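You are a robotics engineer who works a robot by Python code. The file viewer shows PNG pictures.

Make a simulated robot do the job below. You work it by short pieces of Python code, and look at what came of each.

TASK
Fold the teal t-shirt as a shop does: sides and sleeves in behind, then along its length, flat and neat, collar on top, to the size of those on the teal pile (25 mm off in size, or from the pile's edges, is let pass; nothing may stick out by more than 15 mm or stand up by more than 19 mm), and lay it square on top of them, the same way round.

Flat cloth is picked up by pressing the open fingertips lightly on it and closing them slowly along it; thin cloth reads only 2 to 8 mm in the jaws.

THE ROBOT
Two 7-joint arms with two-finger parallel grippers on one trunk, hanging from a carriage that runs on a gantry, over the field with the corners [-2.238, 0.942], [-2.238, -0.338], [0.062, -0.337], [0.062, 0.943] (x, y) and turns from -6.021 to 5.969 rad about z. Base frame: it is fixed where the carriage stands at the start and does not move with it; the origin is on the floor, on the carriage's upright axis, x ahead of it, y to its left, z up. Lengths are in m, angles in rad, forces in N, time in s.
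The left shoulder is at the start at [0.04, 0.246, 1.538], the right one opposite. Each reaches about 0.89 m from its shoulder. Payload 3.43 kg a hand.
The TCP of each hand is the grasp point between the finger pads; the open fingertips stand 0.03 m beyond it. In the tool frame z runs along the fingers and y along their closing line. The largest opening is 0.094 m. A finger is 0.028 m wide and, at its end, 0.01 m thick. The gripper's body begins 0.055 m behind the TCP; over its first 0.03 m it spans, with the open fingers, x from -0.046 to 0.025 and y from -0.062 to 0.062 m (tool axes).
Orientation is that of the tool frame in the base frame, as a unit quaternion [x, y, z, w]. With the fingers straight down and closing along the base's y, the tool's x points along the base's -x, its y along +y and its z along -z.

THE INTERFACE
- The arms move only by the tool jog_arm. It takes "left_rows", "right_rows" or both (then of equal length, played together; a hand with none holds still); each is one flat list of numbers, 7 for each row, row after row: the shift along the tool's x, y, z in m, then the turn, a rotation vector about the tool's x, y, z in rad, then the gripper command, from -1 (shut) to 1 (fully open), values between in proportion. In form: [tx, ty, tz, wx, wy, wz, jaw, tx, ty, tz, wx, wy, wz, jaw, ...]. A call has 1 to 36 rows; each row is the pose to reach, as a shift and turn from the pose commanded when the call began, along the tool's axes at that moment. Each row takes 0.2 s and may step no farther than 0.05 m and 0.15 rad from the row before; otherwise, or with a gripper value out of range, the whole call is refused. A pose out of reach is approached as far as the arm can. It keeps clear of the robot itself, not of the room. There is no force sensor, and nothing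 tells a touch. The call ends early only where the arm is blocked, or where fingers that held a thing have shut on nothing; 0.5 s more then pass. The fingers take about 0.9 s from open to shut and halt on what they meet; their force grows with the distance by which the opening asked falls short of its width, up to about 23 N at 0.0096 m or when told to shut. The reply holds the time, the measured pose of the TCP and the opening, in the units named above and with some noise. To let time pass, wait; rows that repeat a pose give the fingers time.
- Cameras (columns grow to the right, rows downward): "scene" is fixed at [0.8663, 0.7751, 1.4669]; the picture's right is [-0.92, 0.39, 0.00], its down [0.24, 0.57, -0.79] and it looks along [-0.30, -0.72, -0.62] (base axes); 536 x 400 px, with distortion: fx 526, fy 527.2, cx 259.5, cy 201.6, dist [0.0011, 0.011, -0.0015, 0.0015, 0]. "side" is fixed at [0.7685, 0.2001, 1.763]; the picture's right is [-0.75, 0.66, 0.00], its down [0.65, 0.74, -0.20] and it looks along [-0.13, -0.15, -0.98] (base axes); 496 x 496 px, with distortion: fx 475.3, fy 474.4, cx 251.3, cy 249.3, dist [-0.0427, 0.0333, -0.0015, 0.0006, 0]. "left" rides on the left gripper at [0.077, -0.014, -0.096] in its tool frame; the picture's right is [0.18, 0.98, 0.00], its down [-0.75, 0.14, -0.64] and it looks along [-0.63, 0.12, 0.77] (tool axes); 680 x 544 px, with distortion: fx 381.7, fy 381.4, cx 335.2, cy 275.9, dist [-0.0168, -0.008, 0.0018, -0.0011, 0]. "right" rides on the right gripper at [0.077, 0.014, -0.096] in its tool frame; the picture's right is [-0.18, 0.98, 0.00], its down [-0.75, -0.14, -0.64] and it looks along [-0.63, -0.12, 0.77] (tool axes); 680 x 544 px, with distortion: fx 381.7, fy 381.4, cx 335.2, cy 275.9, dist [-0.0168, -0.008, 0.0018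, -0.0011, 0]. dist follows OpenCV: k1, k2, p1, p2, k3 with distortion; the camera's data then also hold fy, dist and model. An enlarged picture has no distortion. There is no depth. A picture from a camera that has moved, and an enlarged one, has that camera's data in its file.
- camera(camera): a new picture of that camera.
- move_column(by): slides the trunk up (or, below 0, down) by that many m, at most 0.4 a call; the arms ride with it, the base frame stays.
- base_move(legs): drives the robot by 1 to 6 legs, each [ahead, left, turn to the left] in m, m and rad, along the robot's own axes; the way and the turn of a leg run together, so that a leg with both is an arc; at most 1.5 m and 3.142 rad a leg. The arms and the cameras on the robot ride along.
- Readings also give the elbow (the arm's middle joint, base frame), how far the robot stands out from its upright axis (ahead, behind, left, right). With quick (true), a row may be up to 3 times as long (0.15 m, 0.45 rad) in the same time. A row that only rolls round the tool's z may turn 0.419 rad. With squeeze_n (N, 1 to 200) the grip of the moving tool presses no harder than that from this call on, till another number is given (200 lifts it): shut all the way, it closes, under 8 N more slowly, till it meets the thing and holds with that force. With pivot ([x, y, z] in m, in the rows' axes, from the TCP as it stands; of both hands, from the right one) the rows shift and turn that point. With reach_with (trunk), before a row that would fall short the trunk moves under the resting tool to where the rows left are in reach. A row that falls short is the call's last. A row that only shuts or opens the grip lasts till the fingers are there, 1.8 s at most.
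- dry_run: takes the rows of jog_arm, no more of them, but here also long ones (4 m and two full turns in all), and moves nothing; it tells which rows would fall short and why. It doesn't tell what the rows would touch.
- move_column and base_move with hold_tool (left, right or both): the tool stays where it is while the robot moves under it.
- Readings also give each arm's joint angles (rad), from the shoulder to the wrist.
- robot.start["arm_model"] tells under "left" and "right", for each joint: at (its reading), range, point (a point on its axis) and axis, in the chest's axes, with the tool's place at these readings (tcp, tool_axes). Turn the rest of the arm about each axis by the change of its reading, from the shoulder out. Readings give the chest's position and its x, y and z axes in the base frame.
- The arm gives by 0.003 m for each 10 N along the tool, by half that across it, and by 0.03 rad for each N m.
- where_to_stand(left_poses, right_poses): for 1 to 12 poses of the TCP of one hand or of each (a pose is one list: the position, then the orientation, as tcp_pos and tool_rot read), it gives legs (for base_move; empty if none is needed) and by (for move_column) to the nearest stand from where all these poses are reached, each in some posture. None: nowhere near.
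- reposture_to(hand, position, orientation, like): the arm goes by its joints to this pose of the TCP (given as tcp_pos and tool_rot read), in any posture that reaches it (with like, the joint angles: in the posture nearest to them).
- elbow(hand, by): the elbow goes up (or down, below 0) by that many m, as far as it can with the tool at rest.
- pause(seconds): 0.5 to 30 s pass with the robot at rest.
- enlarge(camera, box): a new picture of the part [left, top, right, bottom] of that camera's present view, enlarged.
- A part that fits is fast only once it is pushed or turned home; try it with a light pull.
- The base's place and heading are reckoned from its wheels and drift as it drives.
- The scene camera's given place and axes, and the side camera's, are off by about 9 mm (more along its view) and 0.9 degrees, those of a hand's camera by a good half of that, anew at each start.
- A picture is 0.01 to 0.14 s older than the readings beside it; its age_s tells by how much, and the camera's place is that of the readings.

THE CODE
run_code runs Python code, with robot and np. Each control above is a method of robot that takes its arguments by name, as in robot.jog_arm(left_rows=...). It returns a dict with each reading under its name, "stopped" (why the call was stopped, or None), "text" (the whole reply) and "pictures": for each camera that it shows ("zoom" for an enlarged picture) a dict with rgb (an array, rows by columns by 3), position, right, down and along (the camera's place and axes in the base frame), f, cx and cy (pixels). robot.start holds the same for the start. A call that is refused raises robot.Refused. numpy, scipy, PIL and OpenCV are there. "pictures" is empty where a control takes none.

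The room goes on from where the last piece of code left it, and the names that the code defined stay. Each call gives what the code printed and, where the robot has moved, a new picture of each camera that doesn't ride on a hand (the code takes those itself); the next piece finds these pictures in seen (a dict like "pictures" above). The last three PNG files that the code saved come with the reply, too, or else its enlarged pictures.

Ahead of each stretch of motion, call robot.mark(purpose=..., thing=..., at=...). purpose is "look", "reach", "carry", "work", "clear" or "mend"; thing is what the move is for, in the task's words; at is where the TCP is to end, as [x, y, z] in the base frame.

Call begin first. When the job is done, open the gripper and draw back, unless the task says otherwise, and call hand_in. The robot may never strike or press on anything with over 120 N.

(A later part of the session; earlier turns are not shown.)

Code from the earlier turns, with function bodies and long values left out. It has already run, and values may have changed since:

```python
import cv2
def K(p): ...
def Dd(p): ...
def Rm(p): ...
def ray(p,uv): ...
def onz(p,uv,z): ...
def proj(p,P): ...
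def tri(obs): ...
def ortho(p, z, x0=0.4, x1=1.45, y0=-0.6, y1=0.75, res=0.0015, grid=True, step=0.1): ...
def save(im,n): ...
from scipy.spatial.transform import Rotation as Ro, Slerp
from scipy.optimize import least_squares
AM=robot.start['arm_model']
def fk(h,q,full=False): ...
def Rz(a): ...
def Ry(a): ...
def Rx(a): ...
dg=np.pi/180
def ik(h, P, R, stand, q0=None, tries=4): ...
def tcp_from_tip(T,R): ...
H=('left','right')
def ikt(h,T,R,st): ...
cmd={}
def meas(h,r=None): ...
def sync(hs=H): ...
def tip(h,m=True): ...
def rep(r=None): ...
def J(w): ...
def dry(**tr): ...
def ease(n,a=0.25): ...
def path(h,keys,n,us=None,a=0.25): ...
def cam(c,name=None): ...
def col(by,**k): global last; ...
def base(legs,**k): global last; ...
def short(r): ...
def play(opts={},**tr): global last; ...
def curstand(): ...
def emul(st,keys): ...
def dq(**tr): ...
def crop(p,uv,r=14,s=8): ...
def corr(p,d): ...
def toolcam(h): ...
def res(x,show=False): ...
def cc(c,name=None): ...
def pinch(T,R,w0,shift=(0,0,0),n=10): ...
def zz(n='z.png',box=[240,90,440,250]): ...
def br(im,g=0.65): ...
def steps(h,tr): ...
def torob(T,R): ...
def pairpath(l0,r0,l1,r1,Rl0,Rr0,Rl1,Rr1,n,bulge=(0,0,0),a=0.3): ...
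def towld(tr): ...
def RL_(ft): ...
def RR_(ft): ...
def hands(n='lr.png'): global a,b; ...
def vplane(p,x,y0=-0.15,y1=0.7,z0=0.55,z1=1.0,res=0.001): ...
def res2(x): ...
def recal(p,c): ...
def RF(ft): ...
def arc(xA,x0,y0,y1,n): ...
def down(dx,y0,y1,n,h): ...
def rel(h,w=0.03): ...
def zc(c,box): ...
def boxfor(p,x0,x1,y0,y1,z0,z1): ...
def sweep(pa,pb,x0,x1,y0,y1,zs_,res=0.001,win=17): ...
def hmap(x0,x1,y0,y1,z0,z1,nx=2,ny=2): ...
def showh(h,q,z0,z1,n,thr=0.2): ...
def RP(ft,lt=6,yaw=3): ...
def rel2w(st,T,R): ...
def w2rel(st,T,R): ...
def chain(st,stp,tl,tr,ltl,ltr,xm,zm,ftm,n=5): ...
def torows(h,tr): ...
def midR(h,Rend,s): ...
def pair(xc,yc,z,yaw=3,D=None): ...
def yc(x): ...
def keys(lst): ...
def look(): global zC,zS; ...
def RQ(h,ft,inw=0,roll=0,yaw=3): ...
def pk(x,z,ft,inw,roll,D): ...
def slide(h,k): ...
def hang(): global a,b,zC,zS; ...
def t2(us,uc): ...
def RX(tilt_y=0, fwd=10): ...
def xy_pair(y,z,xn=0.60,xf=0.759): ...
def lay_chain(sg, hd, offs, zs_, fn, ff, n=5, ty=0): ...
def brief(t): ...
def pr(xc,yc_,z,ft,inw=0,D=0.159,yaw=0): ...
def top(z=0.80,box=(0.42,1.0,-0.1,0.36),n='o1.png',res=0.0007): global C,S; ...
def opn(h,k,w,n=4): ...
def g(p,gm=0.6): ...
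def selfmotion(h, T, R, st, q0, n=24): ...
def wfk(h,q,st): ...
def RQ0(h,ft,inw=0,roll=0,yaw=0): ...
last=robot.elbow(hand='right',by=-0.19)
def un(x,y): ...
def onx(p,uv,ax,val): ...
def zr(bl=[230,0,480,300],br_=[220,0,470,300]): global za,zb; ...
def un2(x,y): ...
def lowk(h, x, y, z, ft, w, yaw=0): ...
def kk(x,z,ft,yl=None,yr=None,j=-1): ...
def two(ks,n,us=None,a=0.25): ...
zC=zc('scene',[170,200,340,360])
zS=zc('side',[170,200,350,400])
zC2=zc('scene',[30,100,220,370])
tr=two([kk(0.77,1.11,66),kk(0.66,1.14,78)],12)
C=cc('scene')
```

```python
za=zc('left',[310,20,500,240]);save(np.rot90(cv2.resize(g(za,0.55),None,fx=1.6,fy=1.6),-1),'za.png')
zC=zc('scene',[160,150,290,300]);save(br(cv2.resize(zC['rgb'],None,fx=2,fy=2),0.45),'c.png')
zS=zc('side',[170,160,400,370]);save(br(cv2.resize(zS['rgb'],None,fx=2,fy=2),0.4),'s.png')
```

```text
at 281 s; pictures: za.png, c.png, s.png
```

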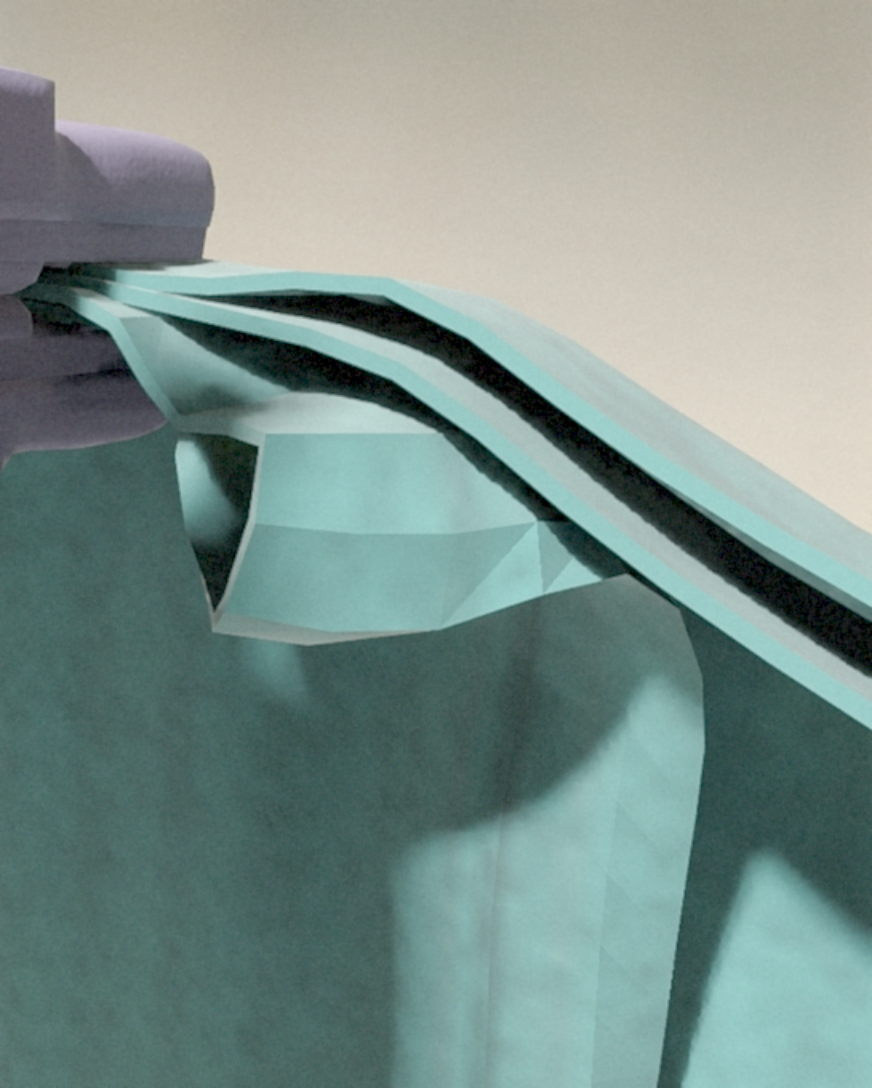

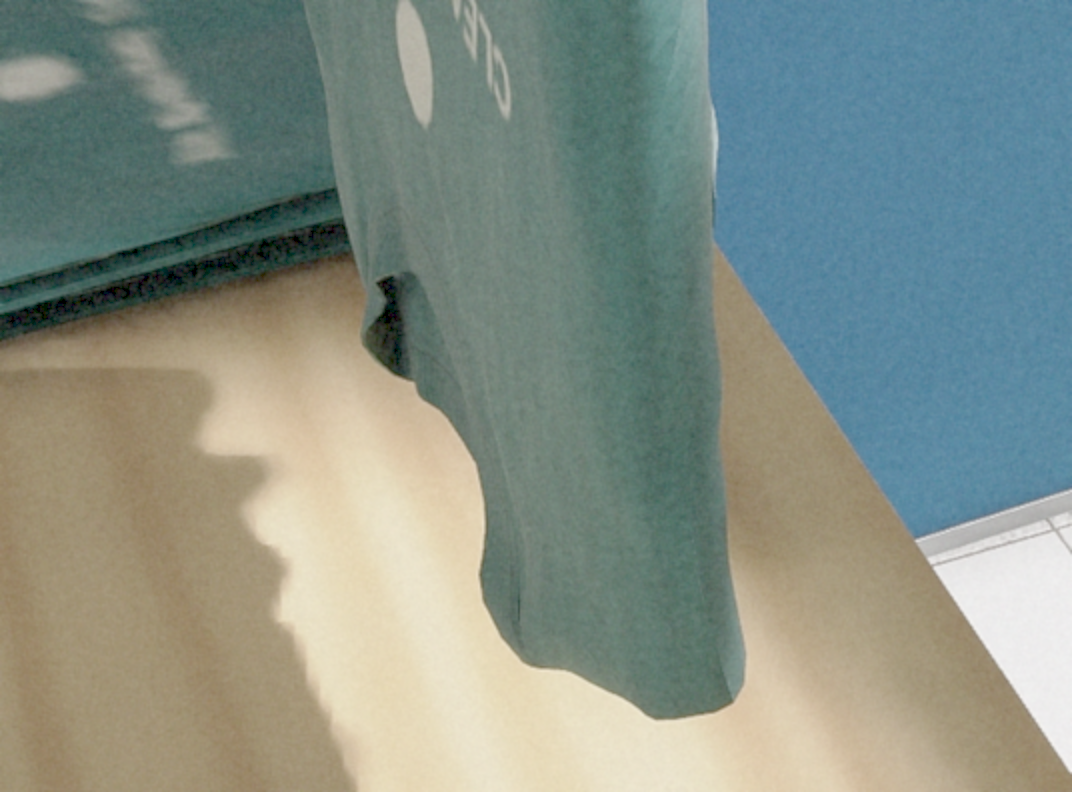

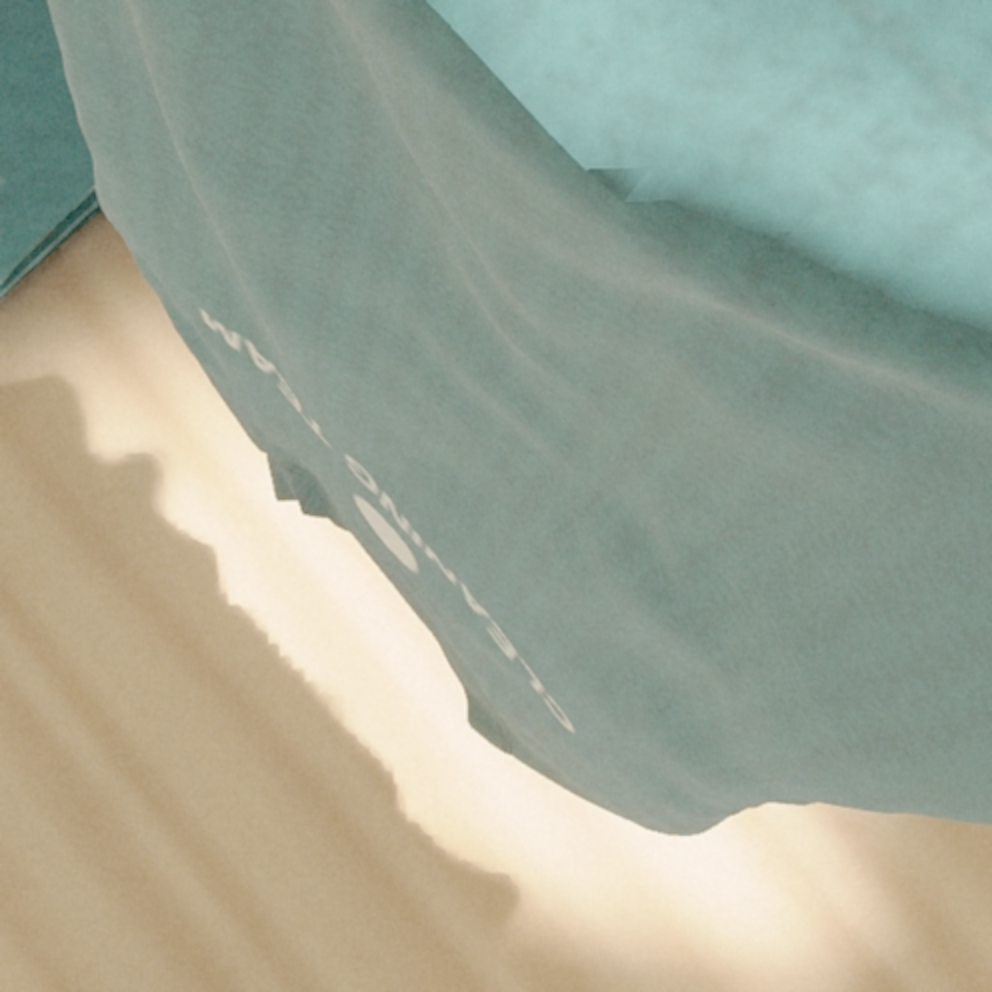

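```python
def ori(az,t,yc_,h='left'):
    # fingers leaned t deg from the vertical toward world azimuth az, no twist against the cloth frame yc_
    d=np.array([np.cos(az*dg),np.sin(az*dg),0]);ax=np.cross([0,0,-1],d)
    return Ro.from_rotvec(ax*t*dg).as_matrix()@RQ(h,0,0,0,yc_)
print(np.abs(ori(0,78,0)-cmd['left'][1]).max())
DH=0.258
def hk(xc,yc_,z,yaw,azl,azr,tl,tr_,D=None,j=-1):
    l,r=pair(xc,yc_,z,yaw,D or DH)
    return {'left':(l,ori(azl,tl,yaw),j),'right':(r,ori(azr,tr_,yaw),j)}
def chk(st,k,q0=None):
    out=[]
    for h in H:
        best=None
        for qs in ([0.6,0.3,-0.6,1.6,0.5,-1.0,2.0 if h=='left' else -2.0],[0.3,0.2,0,1.5,0,-1.3,0.0]):
            sm=selfmotion(h,k[h][0],k[h][1],st,qs,8)
            for q,el,m in sm:
                p,r,_=wfk(h,q,st)
                if np.linalg.norm(p-tcp_from_tip(k[h][0],k[h][1]))<0.01 and (best is None or m>best[2]): best=(q,el,m)
        out.append((h,best and (best[0].tolist(),best[1].tolist(),best[2])))
    return out
st1=(0.06,0.10,25*dg,1.50);st2=(0.06,0.50,25*dg,1.22)
for nm,st,k in [('s1 start',st1,hk(0.685,-0.05,1.47,90,-35,30,72,72)),('s1 end',st1,hk(0.685,0.27,1.16,90,-15,35,45,50)),('s2 start',st2,hk(0.685,0.27,1.16,90,-35,15,65,65)),('s2 end',st2,hk(0.685,0.62,0.81,90,0,0,0,10))]:
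    print(nm);[print('  ',o) for o in chk(st,k)]
```

```text
0.007066261451673661
s1 start
   ('left', ([0.25, -0.7, -0.96, 1.82, 0.34, -1.25, 3.3], [0.16, 0.16, 1.27], -0.3))
   ('right', ([0.38, 1.35, 0.01, 1.95, -0.76, -0.34, -0.99], [0.39, -0.38, 1.44], 0.57))
s1 end
   ('left', ([0.01, -0.35, -0.34, 1.92, 0.03, -1.32, 2.9], [0.07, 0.24, 1.19], 0.05))
   ('right', ([1.28, 0.58, -1.56, 1.31, -0.49, -0.53, -0.75], [0.53, -0.13, 1.42], 0.98))
s2 start
   ('left', ([0.33, -0.79, -1.09, 1.55, 0.55, -1.22, 3.29], [0.18, 0.54, 1.02], -0.39))
   ('right', ([-0.12, 1.47, 0.44, 1.97, -0.85, -0.47, -1.03], [0.37, -0.0, 1.2], 0.55))
s2 end
   ('left', ([0.6, -0.33, -0.78, 1.15, 0.75, -1.87, 2.79], [0.23, 0.7, 0.97], 0.07))
   ('right', ([1.07, 0.02, -0.2, 0.46, -0.45, -1.34, -2.16], [0.48, 0.43, 1.08], 0.42))
at 281 s; pictures: none, as the robot has not moved
```

```python
def best_post(h,T,R,st):
    P=tcp_from_tip(np.array(T),R);Rb=Rz(st[2]);o=np.array([st[0],st[1],st[3]]);Pc=Rb.T@(P-o);Rc=Rb.T@R
    rg=np.array(AM[h]['range']);mid=rg.mean(1);half=(rg[:,1]-rg[:,0])/2
    best=None
    for q0 in ([0.6,0.4,-0.7,1.6,0.5,-1.0,2.0 if h=='left' else -2.0],[0.4,0.3,0,1.5,0,-1.3,0.0]):
        def f(q):
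            p,r=fk(h,q);m=np.minimum(q-rg[:,0],rg[:,1]-q)
            return np.r_[100*(p-Pc),20*Ro.from_matrix(r@Rc.T).as_rotvec(),np.maximum(0,0.6-m)**2]
        s=least_squares(f,np.array(q0,float),max_nfev=80);q=s.x
        m=float(np.min(np.minimum(q-rg[:,0],rg[:,1]-q)));e=np.linalg.norm(s.fun[:3])/100
        sc=m-100*e
        if best is None or sc>best[0]: best=(sc,q.round(2).tolist(),round(m,2),round(e,4),(Rb@fk(h,q,True)[2][3]+o).round(2).tolist())
    return best[1:]
for psi,yb in [(35,-0.05),(35,0.05),(45,-0.1)]:
    st=(0.06,yb,psi*dg,1.50)
    for az,cy in [(0,90),(0,60),(20,70),(-15,60)]:
        print(psi,yb,'L',az,cy,best_post('left',(0.556,-0.05,1.47),ori(az,72,cy),st))
    for az,cy in [(35,90),(50,90)]:
        print(psi,yb,'R',az,cy,best_post('right',(0.814,-0.05,1.47),ori(az,72,cy),st))
```

```text
35 -0.05 L 0 90 ([1.21, -0.37, -1.48, 1.78, 1.4, -1.6, 3.02], -0.02, np.float64(0.0004), [0.27, 0.21, 1.39])
35 -0.05 L 0 60 ([1.17, -0.32, -1.45, 1.83, 1.1, -1.58, 2.75], 0.08, np.float64(0.0001), [0.27, 0.23, 1.38])
35 -0.05 L 20 70 ([0.36, -0.92, -1.27, 1.49, 1.62, -0.61, 1.5], -0.52, np.float64(0.0008), [0.18, -0.02, 1.33])
35 -0.05 L -15 60 ([0.55, -0.42, -1.04, 1.96, 0.46, -1.36, 2.76], -0.02, np.float64(0.0001), [0.18, 0.14, 1.25])
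35 -0.05 R 35 90 ([0.49, 1.2, -0.0, 2.02, -0.91, -0.56, -0.86], 0.5, np.float64(0.0), [0.48, -0.44, 1.41])
35 -0.05 R 50 90 ([0.39, 1.24, 0.1, 1.89, -0.87, -0.18, -0.78], 0.6, np.float64(0.0), [0.48, -0.45, 1.41])
35 0.05 L 0 90 ([1.21, -0.65, -1.55, 1.5, 1.41, -1.58, 3.07], -0.25, np.float64(0.0004), [0.28, 0.22, 1.41])
35 0.05 L 0 60 ([1.22, -0.58, -1.53, 1.58, 1.07, -1.6, 2.87], -0.18, np.float64(0.0003), [0.28, 0.25, 1.41])
35 0.05 L 20 70 ([-1.16, -1.1, -1.72, 1.34, 0.88, 0.25, 1.28], -0.7, np.float64(0.0014), [0.04, -0.05, 1.45])
35 0.05 L -15 60 ([0.72, -0.54, -1.28, 1.76, 0.7, -1.33, 2.85], -0.14, np.float64(0.0002), [0.22, 0.22, 1.3])
35 0.05 R 35 90 ([-0.17, 1.22, 0.71, 2.02, -0.92, -0.34, -0.95], 0.49, np.float64(0.0), [0.43, -0.39, 1.4])
35 0.05 R 50 90 ([-0.32, 1.29, 0.81, 1.87, -0.86, 0.05, -0.84], 0.61, np.float64(0.0), [0.42, -0.4, 1.42])
45 -0.1 L 0 90 ([0.77, -0.48, -1.27, 1.82, 1.02, -1.36, 2.84], -0.08, np.float64(0.0002), [0.19, 0.12, 1.3])
45 -0.1 L 0 60 ([0.84, -0.39, -1.26, 1.86, 0.66, -1.41, 2.73], 0.02, np.float64(0.0001), [0.19, 0.16, 1.3])
45 -0.1 L 20 70 ([0.45, -0.86, -1.3, 1.53, 1.6, -0.82, 1.53], -0.46, np.float64(0.0008), [0.18, -0.03, 1.33])
45 -0.1 L -15 60 ([0.33, -0.58, -0.88, 1.92, -0.04, -1.32, 2.82], -0.18, np.float64(0.0002), [0.13, 0.03, 1.25])
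45 -0.1 R 35 90 ([0.04, 1.27, 0.46, 2.11, -0.95, -0.62, -0.76], 0.41, np.float64(0.0), [0.52, -0.45, 1.41])
45 -0.1 R 50 90 ([-0.11, 1.23, 0.64, 2.0, -0.9, -0.26, -0.72], 0.52, np.float64(0.0), [0.5, -0.47, 1.4])
at 281 s; pictures: none, as the robot has not moved
```

```python
for psi,yb in [(-30,0.70),(-35,0.80),(-45,0.88)]:
    st=(0.06,yb,psi*dg,1.52)
    for az,cy in [(0,-90),(-20,-90),(15,-90),(-10,-70)]:
        print(psi,yb,'R',az,cy,best_post('right',(0.556,0.60,1.47),ori(az,75,cy),st))
    for az,cy in [(-35,-90),(-55,-90)]:
        print(psi,yb,'L',az,cy,best_post('left',(0.814,0.60,1.47),ori(az,75,cy),st))
```

```text
-30 0.7 R 0 -90 ([0.96, 0.05, -0.97, 2.1, -0.7, -1.46, 1.47], 0.41, np.float64(0.0), [0.23, 0.33, 1.34])
-30 0.7 R -20 -90 ([1.29, -0.01, -1.39, 1.98, 0.05, -1.82, 0.95], 0.18, np.float64(0.0), [0.27, 0.33, 1.43])
-30 0.7 R 15 -90 ([0.96, 0.14, -0.85, 2.12, -0.93, -1.07, 1.82], 0.4, np.float64(0.0), [0.21, 0.3, 1.34])
-30 0.7 R -10 -70 ([1.2, 0.08, -1.33, 2.07, 0.1, -1.64, 0.6], 0.36, np.float64(0.0), [0.25, 0.31, 1.4])
-30 0.7 L -35 -90 ([0.82, 0.83, -0.42, 1.88, -0.71, -0.81, 2.01], 0.64, np.float64(0.0), [0.51, 1.01, 1.38])
-30 0.7 L -55 -90 ([0.79, 0.85, -0.28, 1.72, -0.87, -0.33, 2.2], 0.6, np.float64(0.0), [0.5, 1.02, 1.38])
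-35 0.8 R 0 -90 ([1.14, 0.27, -0.98, 2.1, -0.92, -1.12, 1.8], 0.42, np.float64(0.0), [0.17, 0.34, 1.4])
-35 0.8 R -20 -90 ([1.17, 0.16, -1.25, 2.05, 0.01, -1.62, 0.82], 0.38, np.float64(0.0), [0.2, 0.38, 1.4])
-35 0.8 R 15 -90 ([0.93, 0.27, -0.72, 2.07, -0.93, -0.8, 1.71], 0.45, np.float64(0.0), [0.14, 0.36, 1.34])
-35 0.8 R -10 -70 ([1.0, 0.11, -0.89, 2.07, -0.93, -1.43, 1.16], 0.44, np.float64(0.0), [0.19, 0.4, 1.35])
-35 0.8 L -35 -90 ([0.8, 0.6, -0.36, 1.79, -0.56, -1.0, 1.73], 0.72, np.float64(0.0), [0.52, 1.0, 1.34])
-35 0.8 L -55 -90 ([0.84, 0.72, -0.31, 1.67, -0.83, -0.51, 2.15], 0.64, np.float64(0.0), [0.53, 1.03, 1.37])
-45 0.88 R 0 -90 ([0.98, 0.19, -0.82, 1.95, -0.77, -0.91, 1.37], 0.57, np.float64(0.0), [0.09, 0.44, 1.35])
-45 0.88 R -20 -90 ([1.24, 0.12, -1.09, 1.91, -0.89, -1.31, 1.54], 0.52, np.float64(0.0), [0.14, 0.44, 1.42])
-45 0.88 R 15 -90 ([1.01, 0.25, -0.76, 1.86, -0.87, -0.53, 1.57], 0.6, np.float64(0.0), [0.08, 0.42, 1.36])
-45 0.88 R -10 -70 ([1.25, 0.25, -1.12, 1.96, -0.73, -1.06, 1.21], 0.56, np.float64(0.0), [0.1, 0.41, 1.43])
-45 0.88 L -35 -90 ([0.75, 0.61, -0.3, 1.79, -0.39, -1.1, 1.59], 0.73, np.float64(0.0), [0.55, 1.01, 1.33])
-45 0.88 L -55 -90 ([0.77, 0.73, -0.19, 1.69, -0.8, -0.63, 2.13], 0.67, np.float64(0.0), [0.56, 1.04, 1.36])
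at 281 s; pictures: none, as the robot has not moved
```

```python
XC=0.682
st1=(0.057,0.79,-42*dg,1.50);st2=(0.057,0.43,-42*dg,1.19)
K1=[hk(XC,0.635,1.47,-90,-50,-5,76,76),hk(XC,0.47,1.32,-90,-52,-18,66,64),hk(XC,0.305,1.16,-90,-52,-25,64,60)]
K2=[K1[-1],hk(XC,0.13,0.99,-90,-50,-25,55,45),hk(XC,-0.045,0.825,-90,-48,-25,58,35)]
for st,KK in ((st1,K1),(st2,K2)):
    for k in KK:
        print([best_post(h,k[h][0],k[h][1],st) for h in H])
for nm,pt in [('collar tip L',(520,660)),('shoulder L',(660,718)),('collar tip R',(412,380))]:
    print(nm,[onx(zC,np.array(pt)/2,0,x).round(3).tolist() for x in (0.63,0.65,0.67)])
```

```text
[([0.61, 1.04, -0.12, 1.9, -0.81, -0.51, 2.3], 0.62, np.float64(0.0), [0.54, 1.08, 1.37]), ([1.22, -0.01, -1.06, 1.97, -0.98, -1.27, 1.81], 0.39, np.float64(0.0), [0.18, 0.39, 1.4])]
[([0.75, 0.57, -0.4, 1.5, -0.59, -0.69, 1.89], 0.87, np.float64(0.0), [0.53, 0.93, 1.31]), ([0.73, 0.2, -0.94, 1.92, -0.19, -1.24, 0.6], 0.6, np.float64(0.0), [0.07, 0.39, 1.26])]
[([1.21, 0.12, -1.51, 0.41, -0.12, -0.14, 2.37], 0.38, np.float64(0.0001), [0.49, 0.74, 1.38]), ([0.49, 0.2, -0.66, 1.53, -0.03, -0.83, 0.09], 0.6, np.float64(0.0), [0.02, 0.42, 1.22])]
[([0.99, 1.24, -0.49, 1.82, -1.01, -0.31, 2.58], 0.42, np.float64(0.0), [0.55, 0.74, 1.15]), ([1.17, -0.32, -1.21, 1.75, 0.38, -1.87, 0.29], 0.09, np.float64(0.0001), [0.23, 0.12, 1.08])]
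[([0.7, 0.2, 0.09, 1.45, -0.78, -1.09, 1.47], 0.6, np.float64(0.0), [0.47, 0.48, 0.96]), ([0.69, -0.09, -0.9, 1.76, 0.39, -1.62, -0.15], 0.31, np.float64(0.0), [0.13, 0.11, 0.94])]
[([1.07, -0.05, -0.34, 0.28, -0.06, -0.32, 1.15], 0.24, np.float64(0.0006), [0.46, 0.36, 1.05]), ([0.86, 0.17, -0.75, 1.22, -0.9, -1.01, 0.89], 0.57, np.float64(0.0), [0.1, 0.01, 0.99])]
collar tip L [[0.63, -0.004, 0.637], [0.65, 0.062, 0.707], [0.67, 0.128, 0.778]]
shoulder L [[0.63, 0.157, 0.761], [0.65, 0.209, 0.821], [0.67, 0.262, 0.881]]
collar tip R [[0.63, -0.144, 0.679], [0.65, -0.066, 0.745], [0.67, 0.012, 0.812]]
at 281 s; pictures: none, as the robot has not moved
```

```python
def legto(x,y,psi):
    bx,by,b0=last['robot x, y, heading'];th=psi-b0
    d=Rz(-(b0+th/2))@np.array([x-bx,y-by,0]);k=1 if abs(th)<1e-4 else (th/2)/np.sin(th/2)
    return [float(d[0]*k),float(d[1]*k),float(th)]
robot.mark(purpose='mend',thing='teal t-shirt',at=[0.68,0.635,1.49])
lg=legto(0.055,0.79,-42*dg);print(lg)
base([lg]);rep()
def midk(k):return k
ks=[hk(0.60,0.53,1.52,-66,-46,-24,78,78),hk(XC,0.635,1.515,-90,-50,-5,77,77)]
tr=two(ks,16);print([steps(h,tr[h]) for h in H]);print(dq(**tr))
```

```text
[-0.24702315856478335, 0.6375241447995946, -0.7330382858376184]
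base None
t 284.5 stopped None base [0.0544, 0.7837, -0.743] chest [0.0541, 0.7862, 1.6101] out [0.6, 0.09, 0.41, 0.4]
  left tip [0.5869 0.4774 1.5249] err [0. 0. 0.] rot err [0. 0. 0.] w 0.0043 q [0.675, 0.33, -0.906, 2.157, 1.321, -1.204, 1.166] el [0.471, 0.857, 1.366]
  right tip [0.4135 0.2863 1.5256] err [0. 0. 0.] rot err [0. 0. 0.] w 0.0043 q [0.686, 0.3, -0.909, 2.143, 1.381, -1.203, -2.042] el [0.032, 0.369, 1.366]
[(np.float64(0.0222), 0.076), (np.float64(0.0285), 0.129)]
every row is in reach
at 285 s; pictures: scene, side
```

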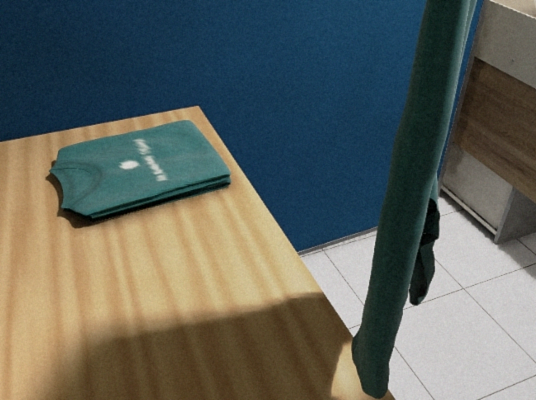

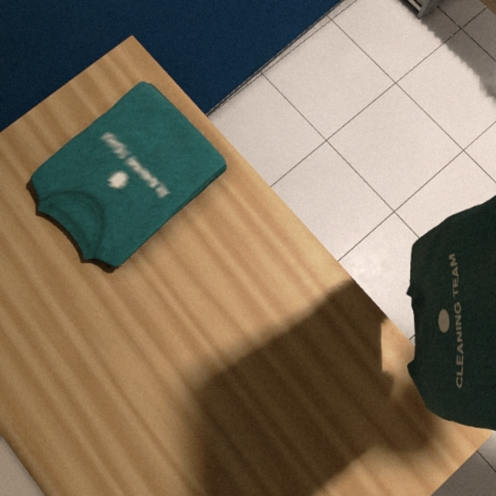

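```python
ks=[hk(0.60,0.53,1.55,-66,-46,-24,78,78),hk(XC,0.635,1.575,-90,-50,-5,78,78)]
tr=two(ks,18);print([steps(h,tr[h]) for h in H]);t=dq(**tr);print(t)
if t.startswith('every'):
    if play(**tr): col(-0.10)
    rep();hands()
    C=cc('scene');S=cc('side');save(br(cv2.resize(C['rgb'],None,fx=2,fy=2),0.55),'c.png')
```

```text
[(np.float64(0.02), 0.066), (np.float64(0.0256), 0.115)]
every row is in reach
col None
t 294.6 stopped None base [0.0545, 0.7839, -0.743] chest [0.0542, 0.7864, 1.5099] out [0.66, 0.09, 0.55, 0.31]
  left tip [0.8105 0.6351 1.4752] err [0. 0. 0.] rot err [0. 0. 0.] w 0.0043 q [0.658, 0.333, 0.49, 1.847, -1.278, -0.855, 1.81] el [0.493, 0.889, 1.277]
  right tip [0.554  0.6352 1.4745] err [0. 0. 0.] rot err [0. 0. 0.] w 0.0043 q [0.843, -0.101, -1.154, 1.997, 0.469, -1.293, 0.23] el [0.151, 0.45, 1.297]
at 296 s; pictures: scene, side, lr.png, c.png
```

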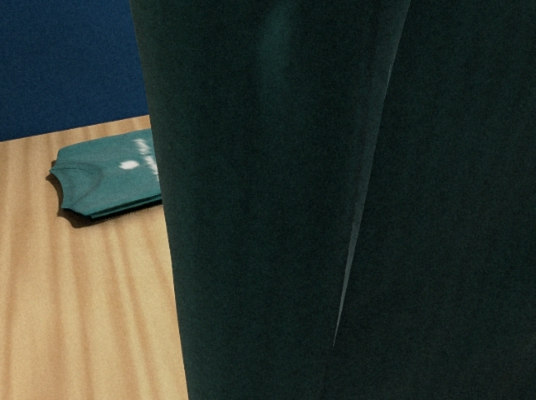

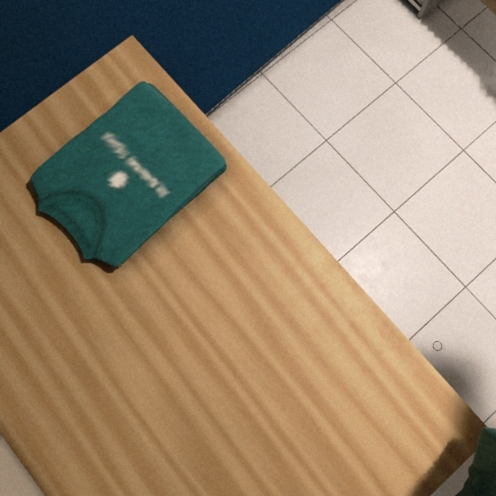

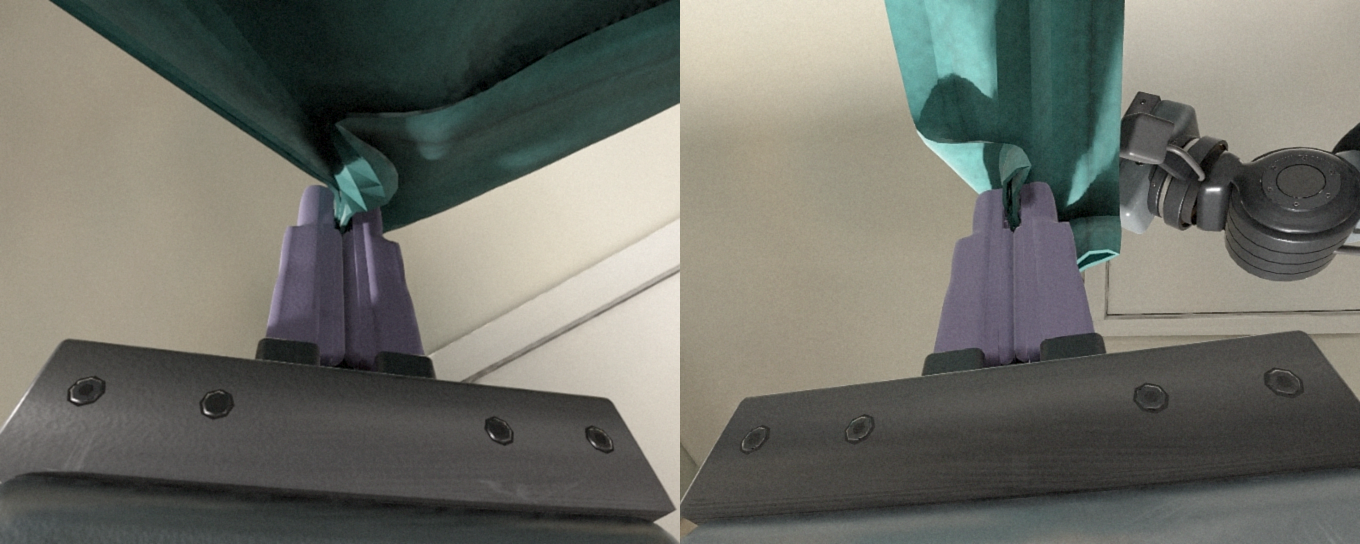

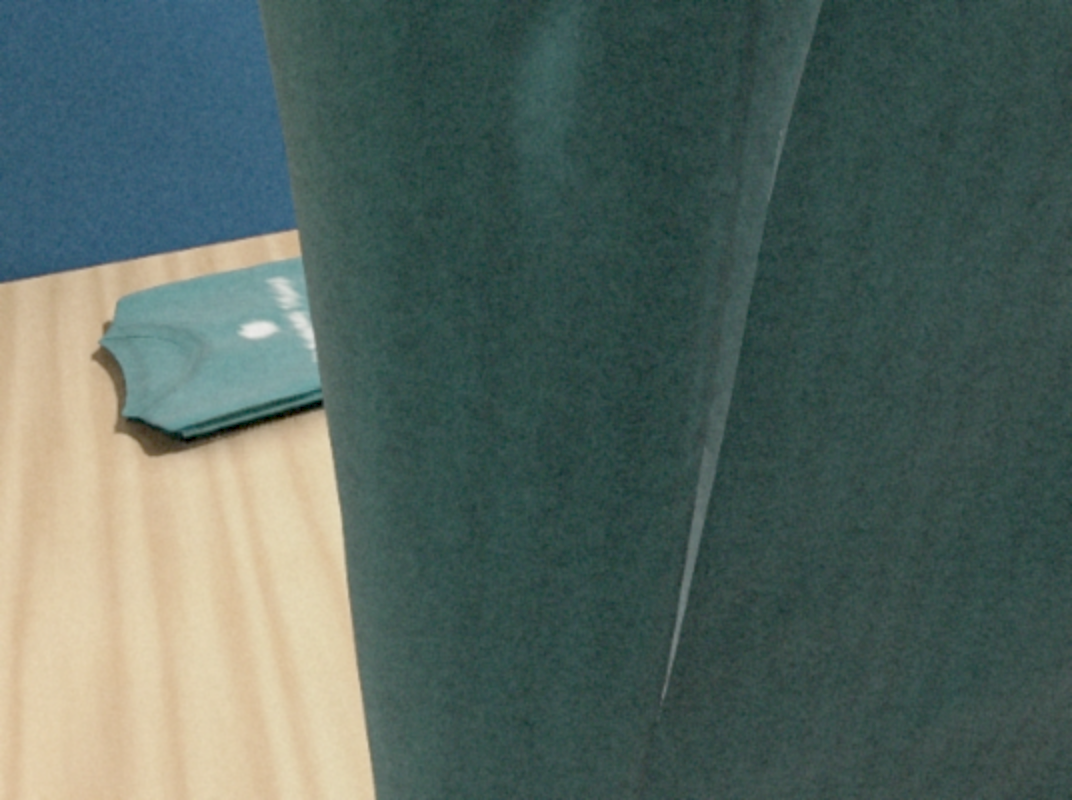

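```python
ks=[hk(XC,0.585,1.45,-90,-50,-9,74,74),hk(XC,0.455,1.325,-90,-52,-18,68,66),hk(XC,0.305,1.178,-90,-52,-25,68,60)]
tr=two(ks,22);print([steps(h,tr[h]) for h in H]);t=dq(**tr);print(t)
if t.startswith('every'):
    robot.mark(purpose='mend',thing='teal t-shirt',at=[0.67,0.32,1.19])
    play(**tr);rep();hands()
    C=cc('scene');S=cc('side');save(br(cv2.resize(C['rgb'],None,fx=2,fy=2),0.55),'c.png');save(br(ortho(S,0.79,0.45,0.95,0.2,0.72,0.0007,step=0.05),0.55),'o1.png')
```

```text
[(np.float64(0.026), 0.023), (np.float64(0.0255), 0.038)]
every row is in reach
t 301.6 stopped None base [0.0544, 0.7839, -0.743] chest [0.0542, 0.7865, 1.5108] out [0.89, 0.09, 0.3, 0.36]
  left tip [0.8124 0.3058 1.1778] err [ 1.3  0.8 -0.2] rot err [ 0.001 -0.003  0.002] w 0.0043 q [0.944, -0.003, -0.267, 0.517, -0.086, -0.246, 1.122] el [0.459, 0.738, 1.336]
  right tip [0.5511 0.3053 1.1771] err [-1.9  0.1 -0.8] rot err [0.004 0.003 0.003] w 0.0043 q [0.483, 0.168, -0.635, 1.538, -0.038, -0.852, 0.051] el [0.025, 0.429, 1.224]
at 302 s; pictures: scene, side, lr.png, c.png, o1.png
```

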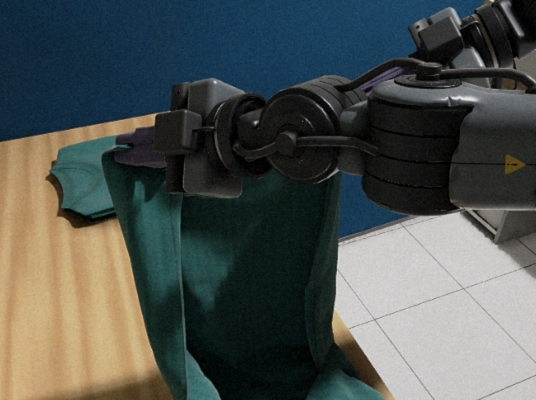

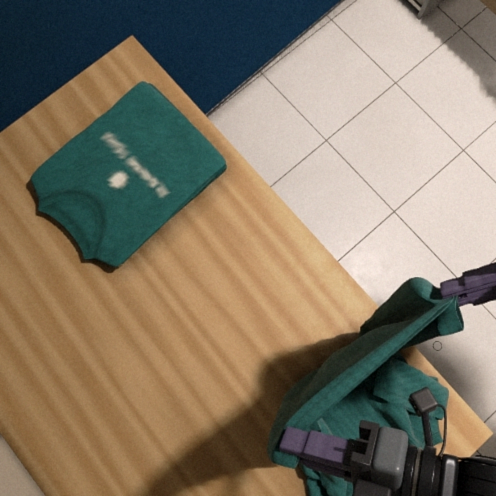

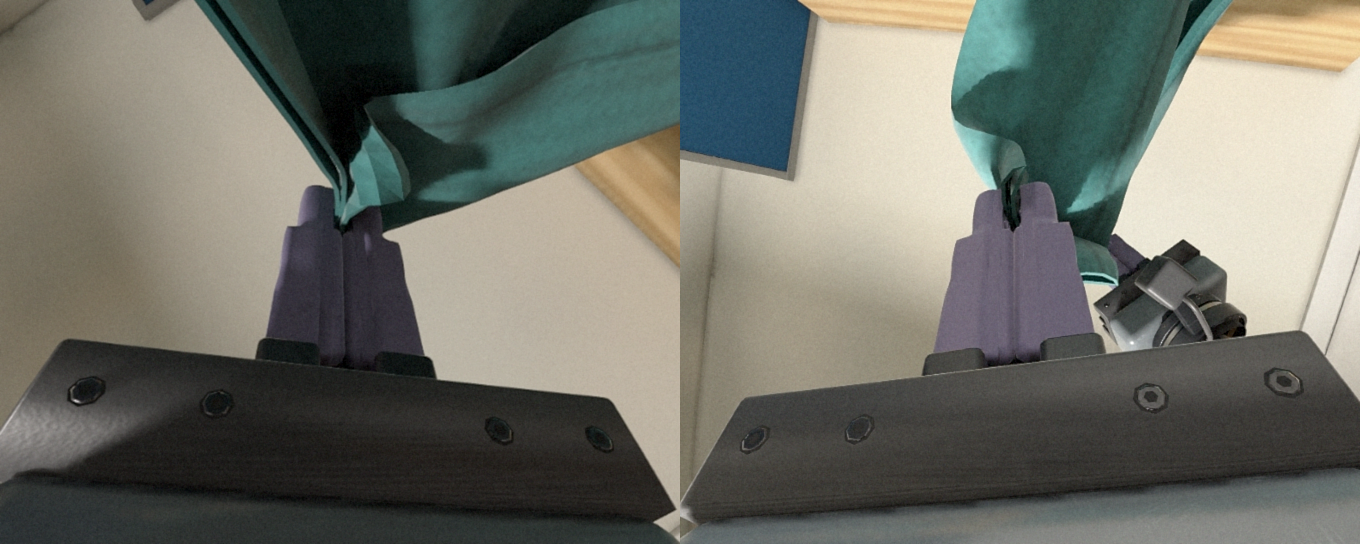

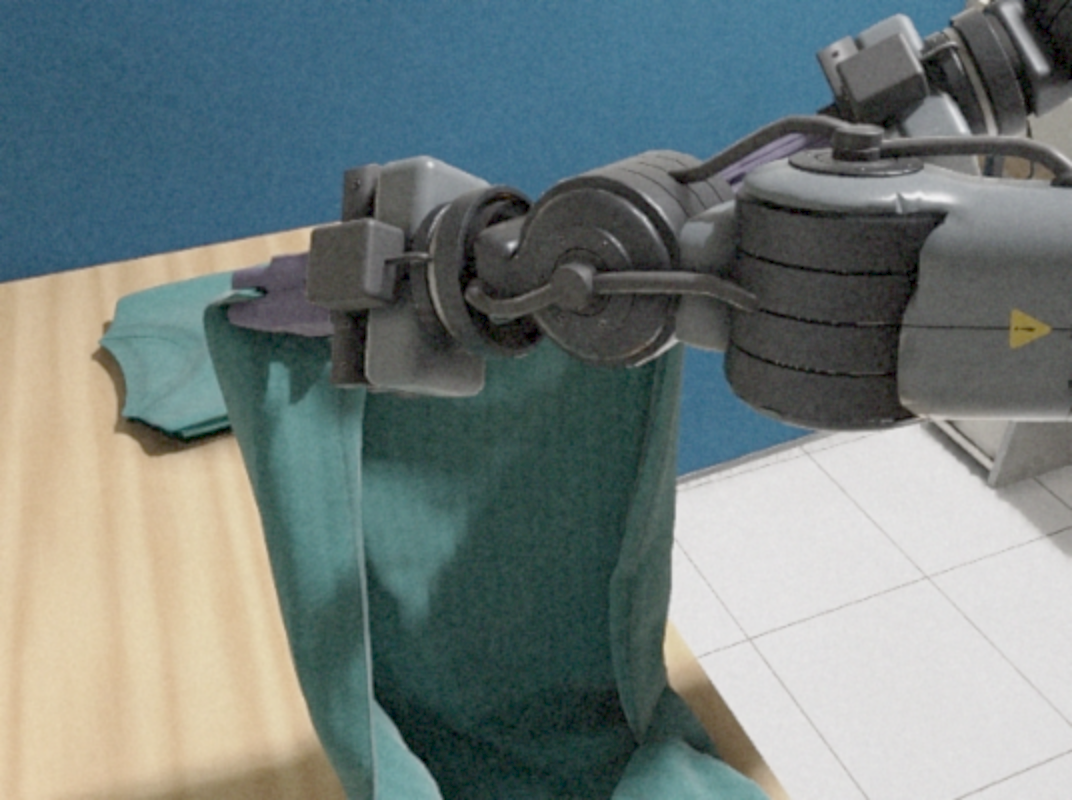

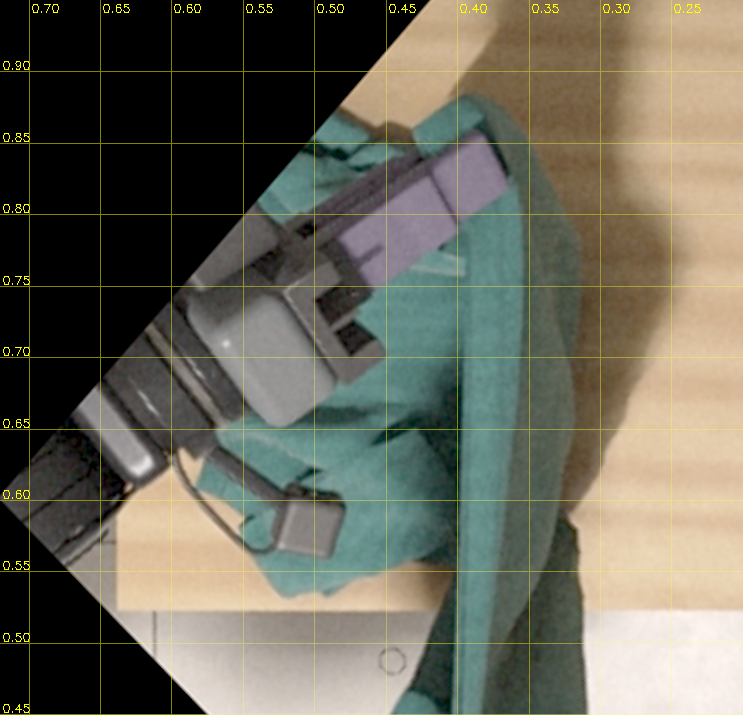

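```python
cur={h:(tip(h,False),cmd[h][1]) for h in H}
for st in [(0.055,0.47,-42*dg,1.51),(0.055,0.47,-42*dg,1.27),(0.055,0.44,-36*dg,1.27),(0.055,0.42,-32*dg,1.25)]:
    print(np.round(st,2))
    for k in [cur,hk(XC,0.10,0.97,-90,-48,-20,55,40),hk(XC,0.03,0.90,-90,-48,-20,58,35)]:
        print('  ',[best_post(h,k[h][0],k[h][1],st)[:3] for h in H])
for st in [(0.055,0.15,-30*dg,1.2),(0.055,0.10,-25*dg,1.2)]:
    print(np.round(st,2))
    for k in [hk(XC,0.10,0.97,-90,-48,-20,55,40),hk(XC,-0.05,0.81,-90,-20,-10,15,15)]:
        print('  ',[best_post(h,k[h][0],k[h][1],st)[:3] for h in H])
```

```text
[ 0.06  0.47 -0.73  1.51]
   [([0.34, 1.0, -0.58, 1.62, -0.14, -0.28, 1.99], 0.89, np.float64(0.0)), ([1.05, -0.04, -1.76, 1.63, 0.14, -1.41, 1.04], 0.36, np.float64(0.0))]
   [([0.92, 0.09, -1.09, 0.18, -0.04, -0.02, 1.87], 0.15, np.float64(0.018)), ([0.86, 0.14, -1.47, 1.06, -0.3, -0.67, 1.07], 0.54, np.float64(0.0))]
   [([0.82, -0.08, 0.18, 0.18, -0.03, -0.03, 0.59], 0.15, np.float64(0.0989)), ([0.79, -0.1, -1.07, 0.41, -0.26, -0.39, 0.54], 0.3, np.float64(0.0001))]
[ 0.06  0.47 -0.73  1.27]
   [([0.64, 1.03, -0.23, 1.83, -0.86, -0.48, 2.33], 0.6, np.float64(0.0)), ([1.06, -0.17, -1.25, 1.82, 0.29, -1.75, 0.38], 0.23, np.float64(0.0))]
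   [([0.83, 0.4, -0.58, 1.15, -0.44, -0.71, 1.74], 0.81, np.float64(0.0)), ([0.72, 0.02, -0.62, 1.52, -1.0, -1.27, 0.97], 0.42, np.float64(0.0))]
   [([1.01, 0.22, -0.96, 0.66, -0.2, -0.4, 1.84], 0.62, np.float64(0.0)), ([0.83, 0.15, -0.77, 1.27, -0.91, -1.0, 0.95], 0.55, np.float64(0.0))]
[ 0.06  0.44 -0.63  1.27]
   [([0.76, 0.96, -0.35, 1.77, -0.87, -0.44, 2.29], 0.6, np.float64(0.0)), ([1.08, -0.13, -1.25, 1.86, 0.19, -1.84, 0.54], 0.16, np.float64(0.0001))]
   [([0.88, 0.34, -0.64, 1.11, -0.47, -0.68, 1.74], 0.74, np.float64(0.0)), ([0.58, 0.02, -0.51, 1.66, -0.95, -1.42, 0.9], 0.42, np.float64(0.0))]
   [([1.17, 0.17, -1.44, 0.6, -0.22, -0.27, 2.26], 0.56, np.float64(0.0)), ([0.65, 0.16, -0.55, 1.45, -0.9, -1.19, 0.86], 0.56, np.float64(0.0))]
[ 0.06  0.42 -0.56  1.25]
   [([0.93, 0.96, -0.52, 1.73, -0.87, -0.38, 2.33], 0.6, np.float64(0.0)), ([1.11, -0.14, -1.21, 1.87, 0.16, -1.93, 0.58], 0.08, np.float64(0.0001))]
   [([0.92, 0.3, -0.64, 1.11, -0.52, -0.68, 1.74], 0.7, np.float64(0.0)), ([0.47, 0.03, -0.66, 1.82, 0.3, -1.55, -0.17], 0.43, np.float64(0.0))]
   [([1.22, 0.15, -1.5, 0.64, -0.26, -0.26, 2.31], 0.55, np.float64(0.0)), ([0.53, 0.09, -0.37, 1.58, -0.94, -1.35, 0.78], 0.5, np.float64(0.0))]
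[ 0.06  0.15 -0.52  1.2 ]
   [([0.68, 0.94, -0.47, 1.67, -0.87, -0.42, 2.15], 0.6, np.float64(0.0)), ([0.8, -0.23, -1.23, 1.68, 0.26, -1.83, 0.51], 0.18, np.float64(0.0001))]
   [([1.06, 0.04, -0.21, 0.53, -0.49, -1.29, 1.12], 0.44, np.float64(0.0)), ([0.47, -0.21, -0.7, 1.45, 0.41, -1.71, -0.19], 0.19, np.float64(0.0))]
[ 0.06  0.1  -0.44  1.2 ]
   [([0.74, 0.94, -0.54, 1.63, -0.87, -0.33, 2.11], 0.6, np.float64(0.0)), ([0.83, -0.26, -1.26, 1.63, 0.23, -1.87, 0.64], 0.13, np.float64(0.0001))]
   [([1.06, 0.03, -0.25, 0.53, -0.62, -1.26, 1.19], 0.43, np.float64(0.0)), ([0.46, -0.17, -0.77, 1.51, 0.45, -1.74, -0.08], 0.23, np.float64(0.0))]
at 302 s; pictures: none, as the robot has not moved
```

```python
robot.mark(purpose='mend',thing='teal t-shirt',at=[0.67,-0.03,0.84])
base([legto(0.055,0.435,-42.5*dg)],hold_tool='both');rep()
col(-0.29,hold_tool='both');rep()
ks=[hk(XC,0.13,0.998,-90,-50,-25,58,48),hk(XC,-0.035,0.83,-90,-50,-25,62,38)]
tr=two(ks,22);print([steps(h,tr[h]) for h in H]);t=dq(**tr);print(t)
```

```text
base None
t 309.5 stopped None base [0.059, 0.4394, -0.746] chest [0.0571, 0.4381, 1.5104] out [0.66, 0.09, 0.54, 0.32]
  left tip [0.8138 0.3029 1.1779] err [0. 0. 0.] rot err [0. 0. 0.] w 0.0043 q [0.101, 0.499, 0.209, 1.628, -0.611, -0.387, 1.484] el [0.411, 0.676, 1.221]
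  right tip [0.5521 0.3042 1.1778] err [0. 0. 0.] rot err [0. 0. 0.] w 0.0043 q [0.67, -0.229, -1.649, 1.45, 1.196, -1.204, -0.201] el [0.139, 0.175, 1.256]
col None
t 312.5 stopped None base [0.059, 0.4395, -0.746] chest [0.057, 0.4384, 1.3669] out [0.66, 0.09, 0.56, 0.32]
  left tip [0.8134 0.3031 1.1783] err [0. 0. 0.] rot err [0. 0. 0.] w 0.0043 q [0.281, 0.618, 0.276, 1.812, -0.93, -0.578, 1.847] el [0.467, 0.672, 1.115]
  right tip [0.5521 0.3044 1.178 ] err [0. 0. 0.] rot err [0. 0. 0.] w 0.0043 q [1.213, -0.3, -1.777, 1.6, 1.461, -1.763, -0.216] el [0.223, 0.127, 1.251]
[(np.float64(0.0281), 0.02), (np.float64(0.0279), 0.023)]
left hand would fall short: row 17, 18, 19, 20, 21, 22 (row 17: the arm is stretched; short by 0.018 m and 0.0 rad; the last pose is in reach with the trunk moved by -0.35 m; with reach_with the robot looks for a place from which the rows are in reach)
at 313 s; pictures: scene, side
```

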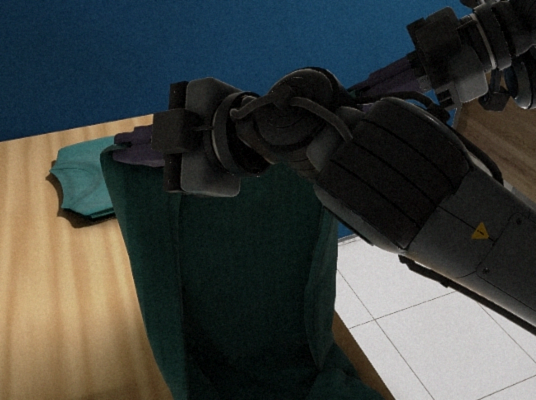

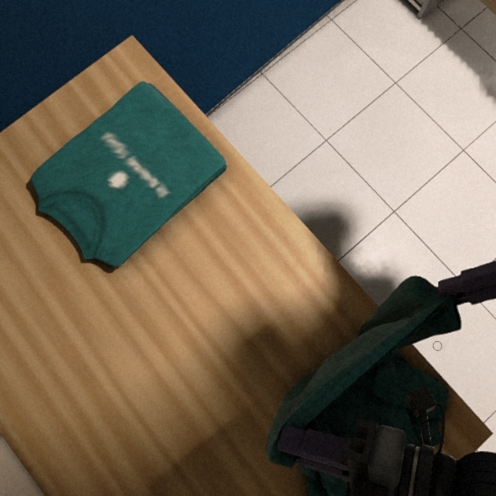

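```python
ks=[hk(XC,0.20,1.07,-90,-48,-22,58,48),hk(XC,0.095,0.965,-90,-45,-15,48,36)]
tr=two(ks,14);print([steps(h,tr[h]) for h in H]);t=dq(**tr);print(t)
if t.startswith('every'):
    play(**tr);rep();hands()
    C=cc('scene');S=cc('side');save(br(cv2.resize(C['rgb'],None,fx=2,fy=2),0.55),'c.png');save(br(ortho(S,0.79,0.45,0.95,-0.1,0.72,0.0008,step=0.05),0.55),'o1.png')
```

```text
[(np.float64(0.0269), 0.034), (np.float64(0.0271), 0.041)]
every row is in reach
t 319.7 stopped None base [0.059, 0.4395, -0.746] chest [0.0571, 0.4383, 1.3666] out [0.8, 0.09, 0.4, 0.31]
  left tip [0.8109 0.0949 0.9653] err [-0.1 -0.1  0.2] rot err [-0.001 -0.003  0.001] w 0.0043 q [0.686, 0.279, -0.375, 1.03, -0.311, -0.74, 1.393] el [0.479, 0.498, 1.131]
  right tip [0.5517 0.0941 0.9645] err [-1.2 -0.8 -0.5] rot err [-0.002  0.002 -0.007] w 0.0043 q [0.428, -0.098, -0.599, 1.456, -0.194, -1.237, 0.105] el [0.074, 0.157, 1.072]
at 320 s; pictures: scene, side, lr.png, c.png, o1.png
```

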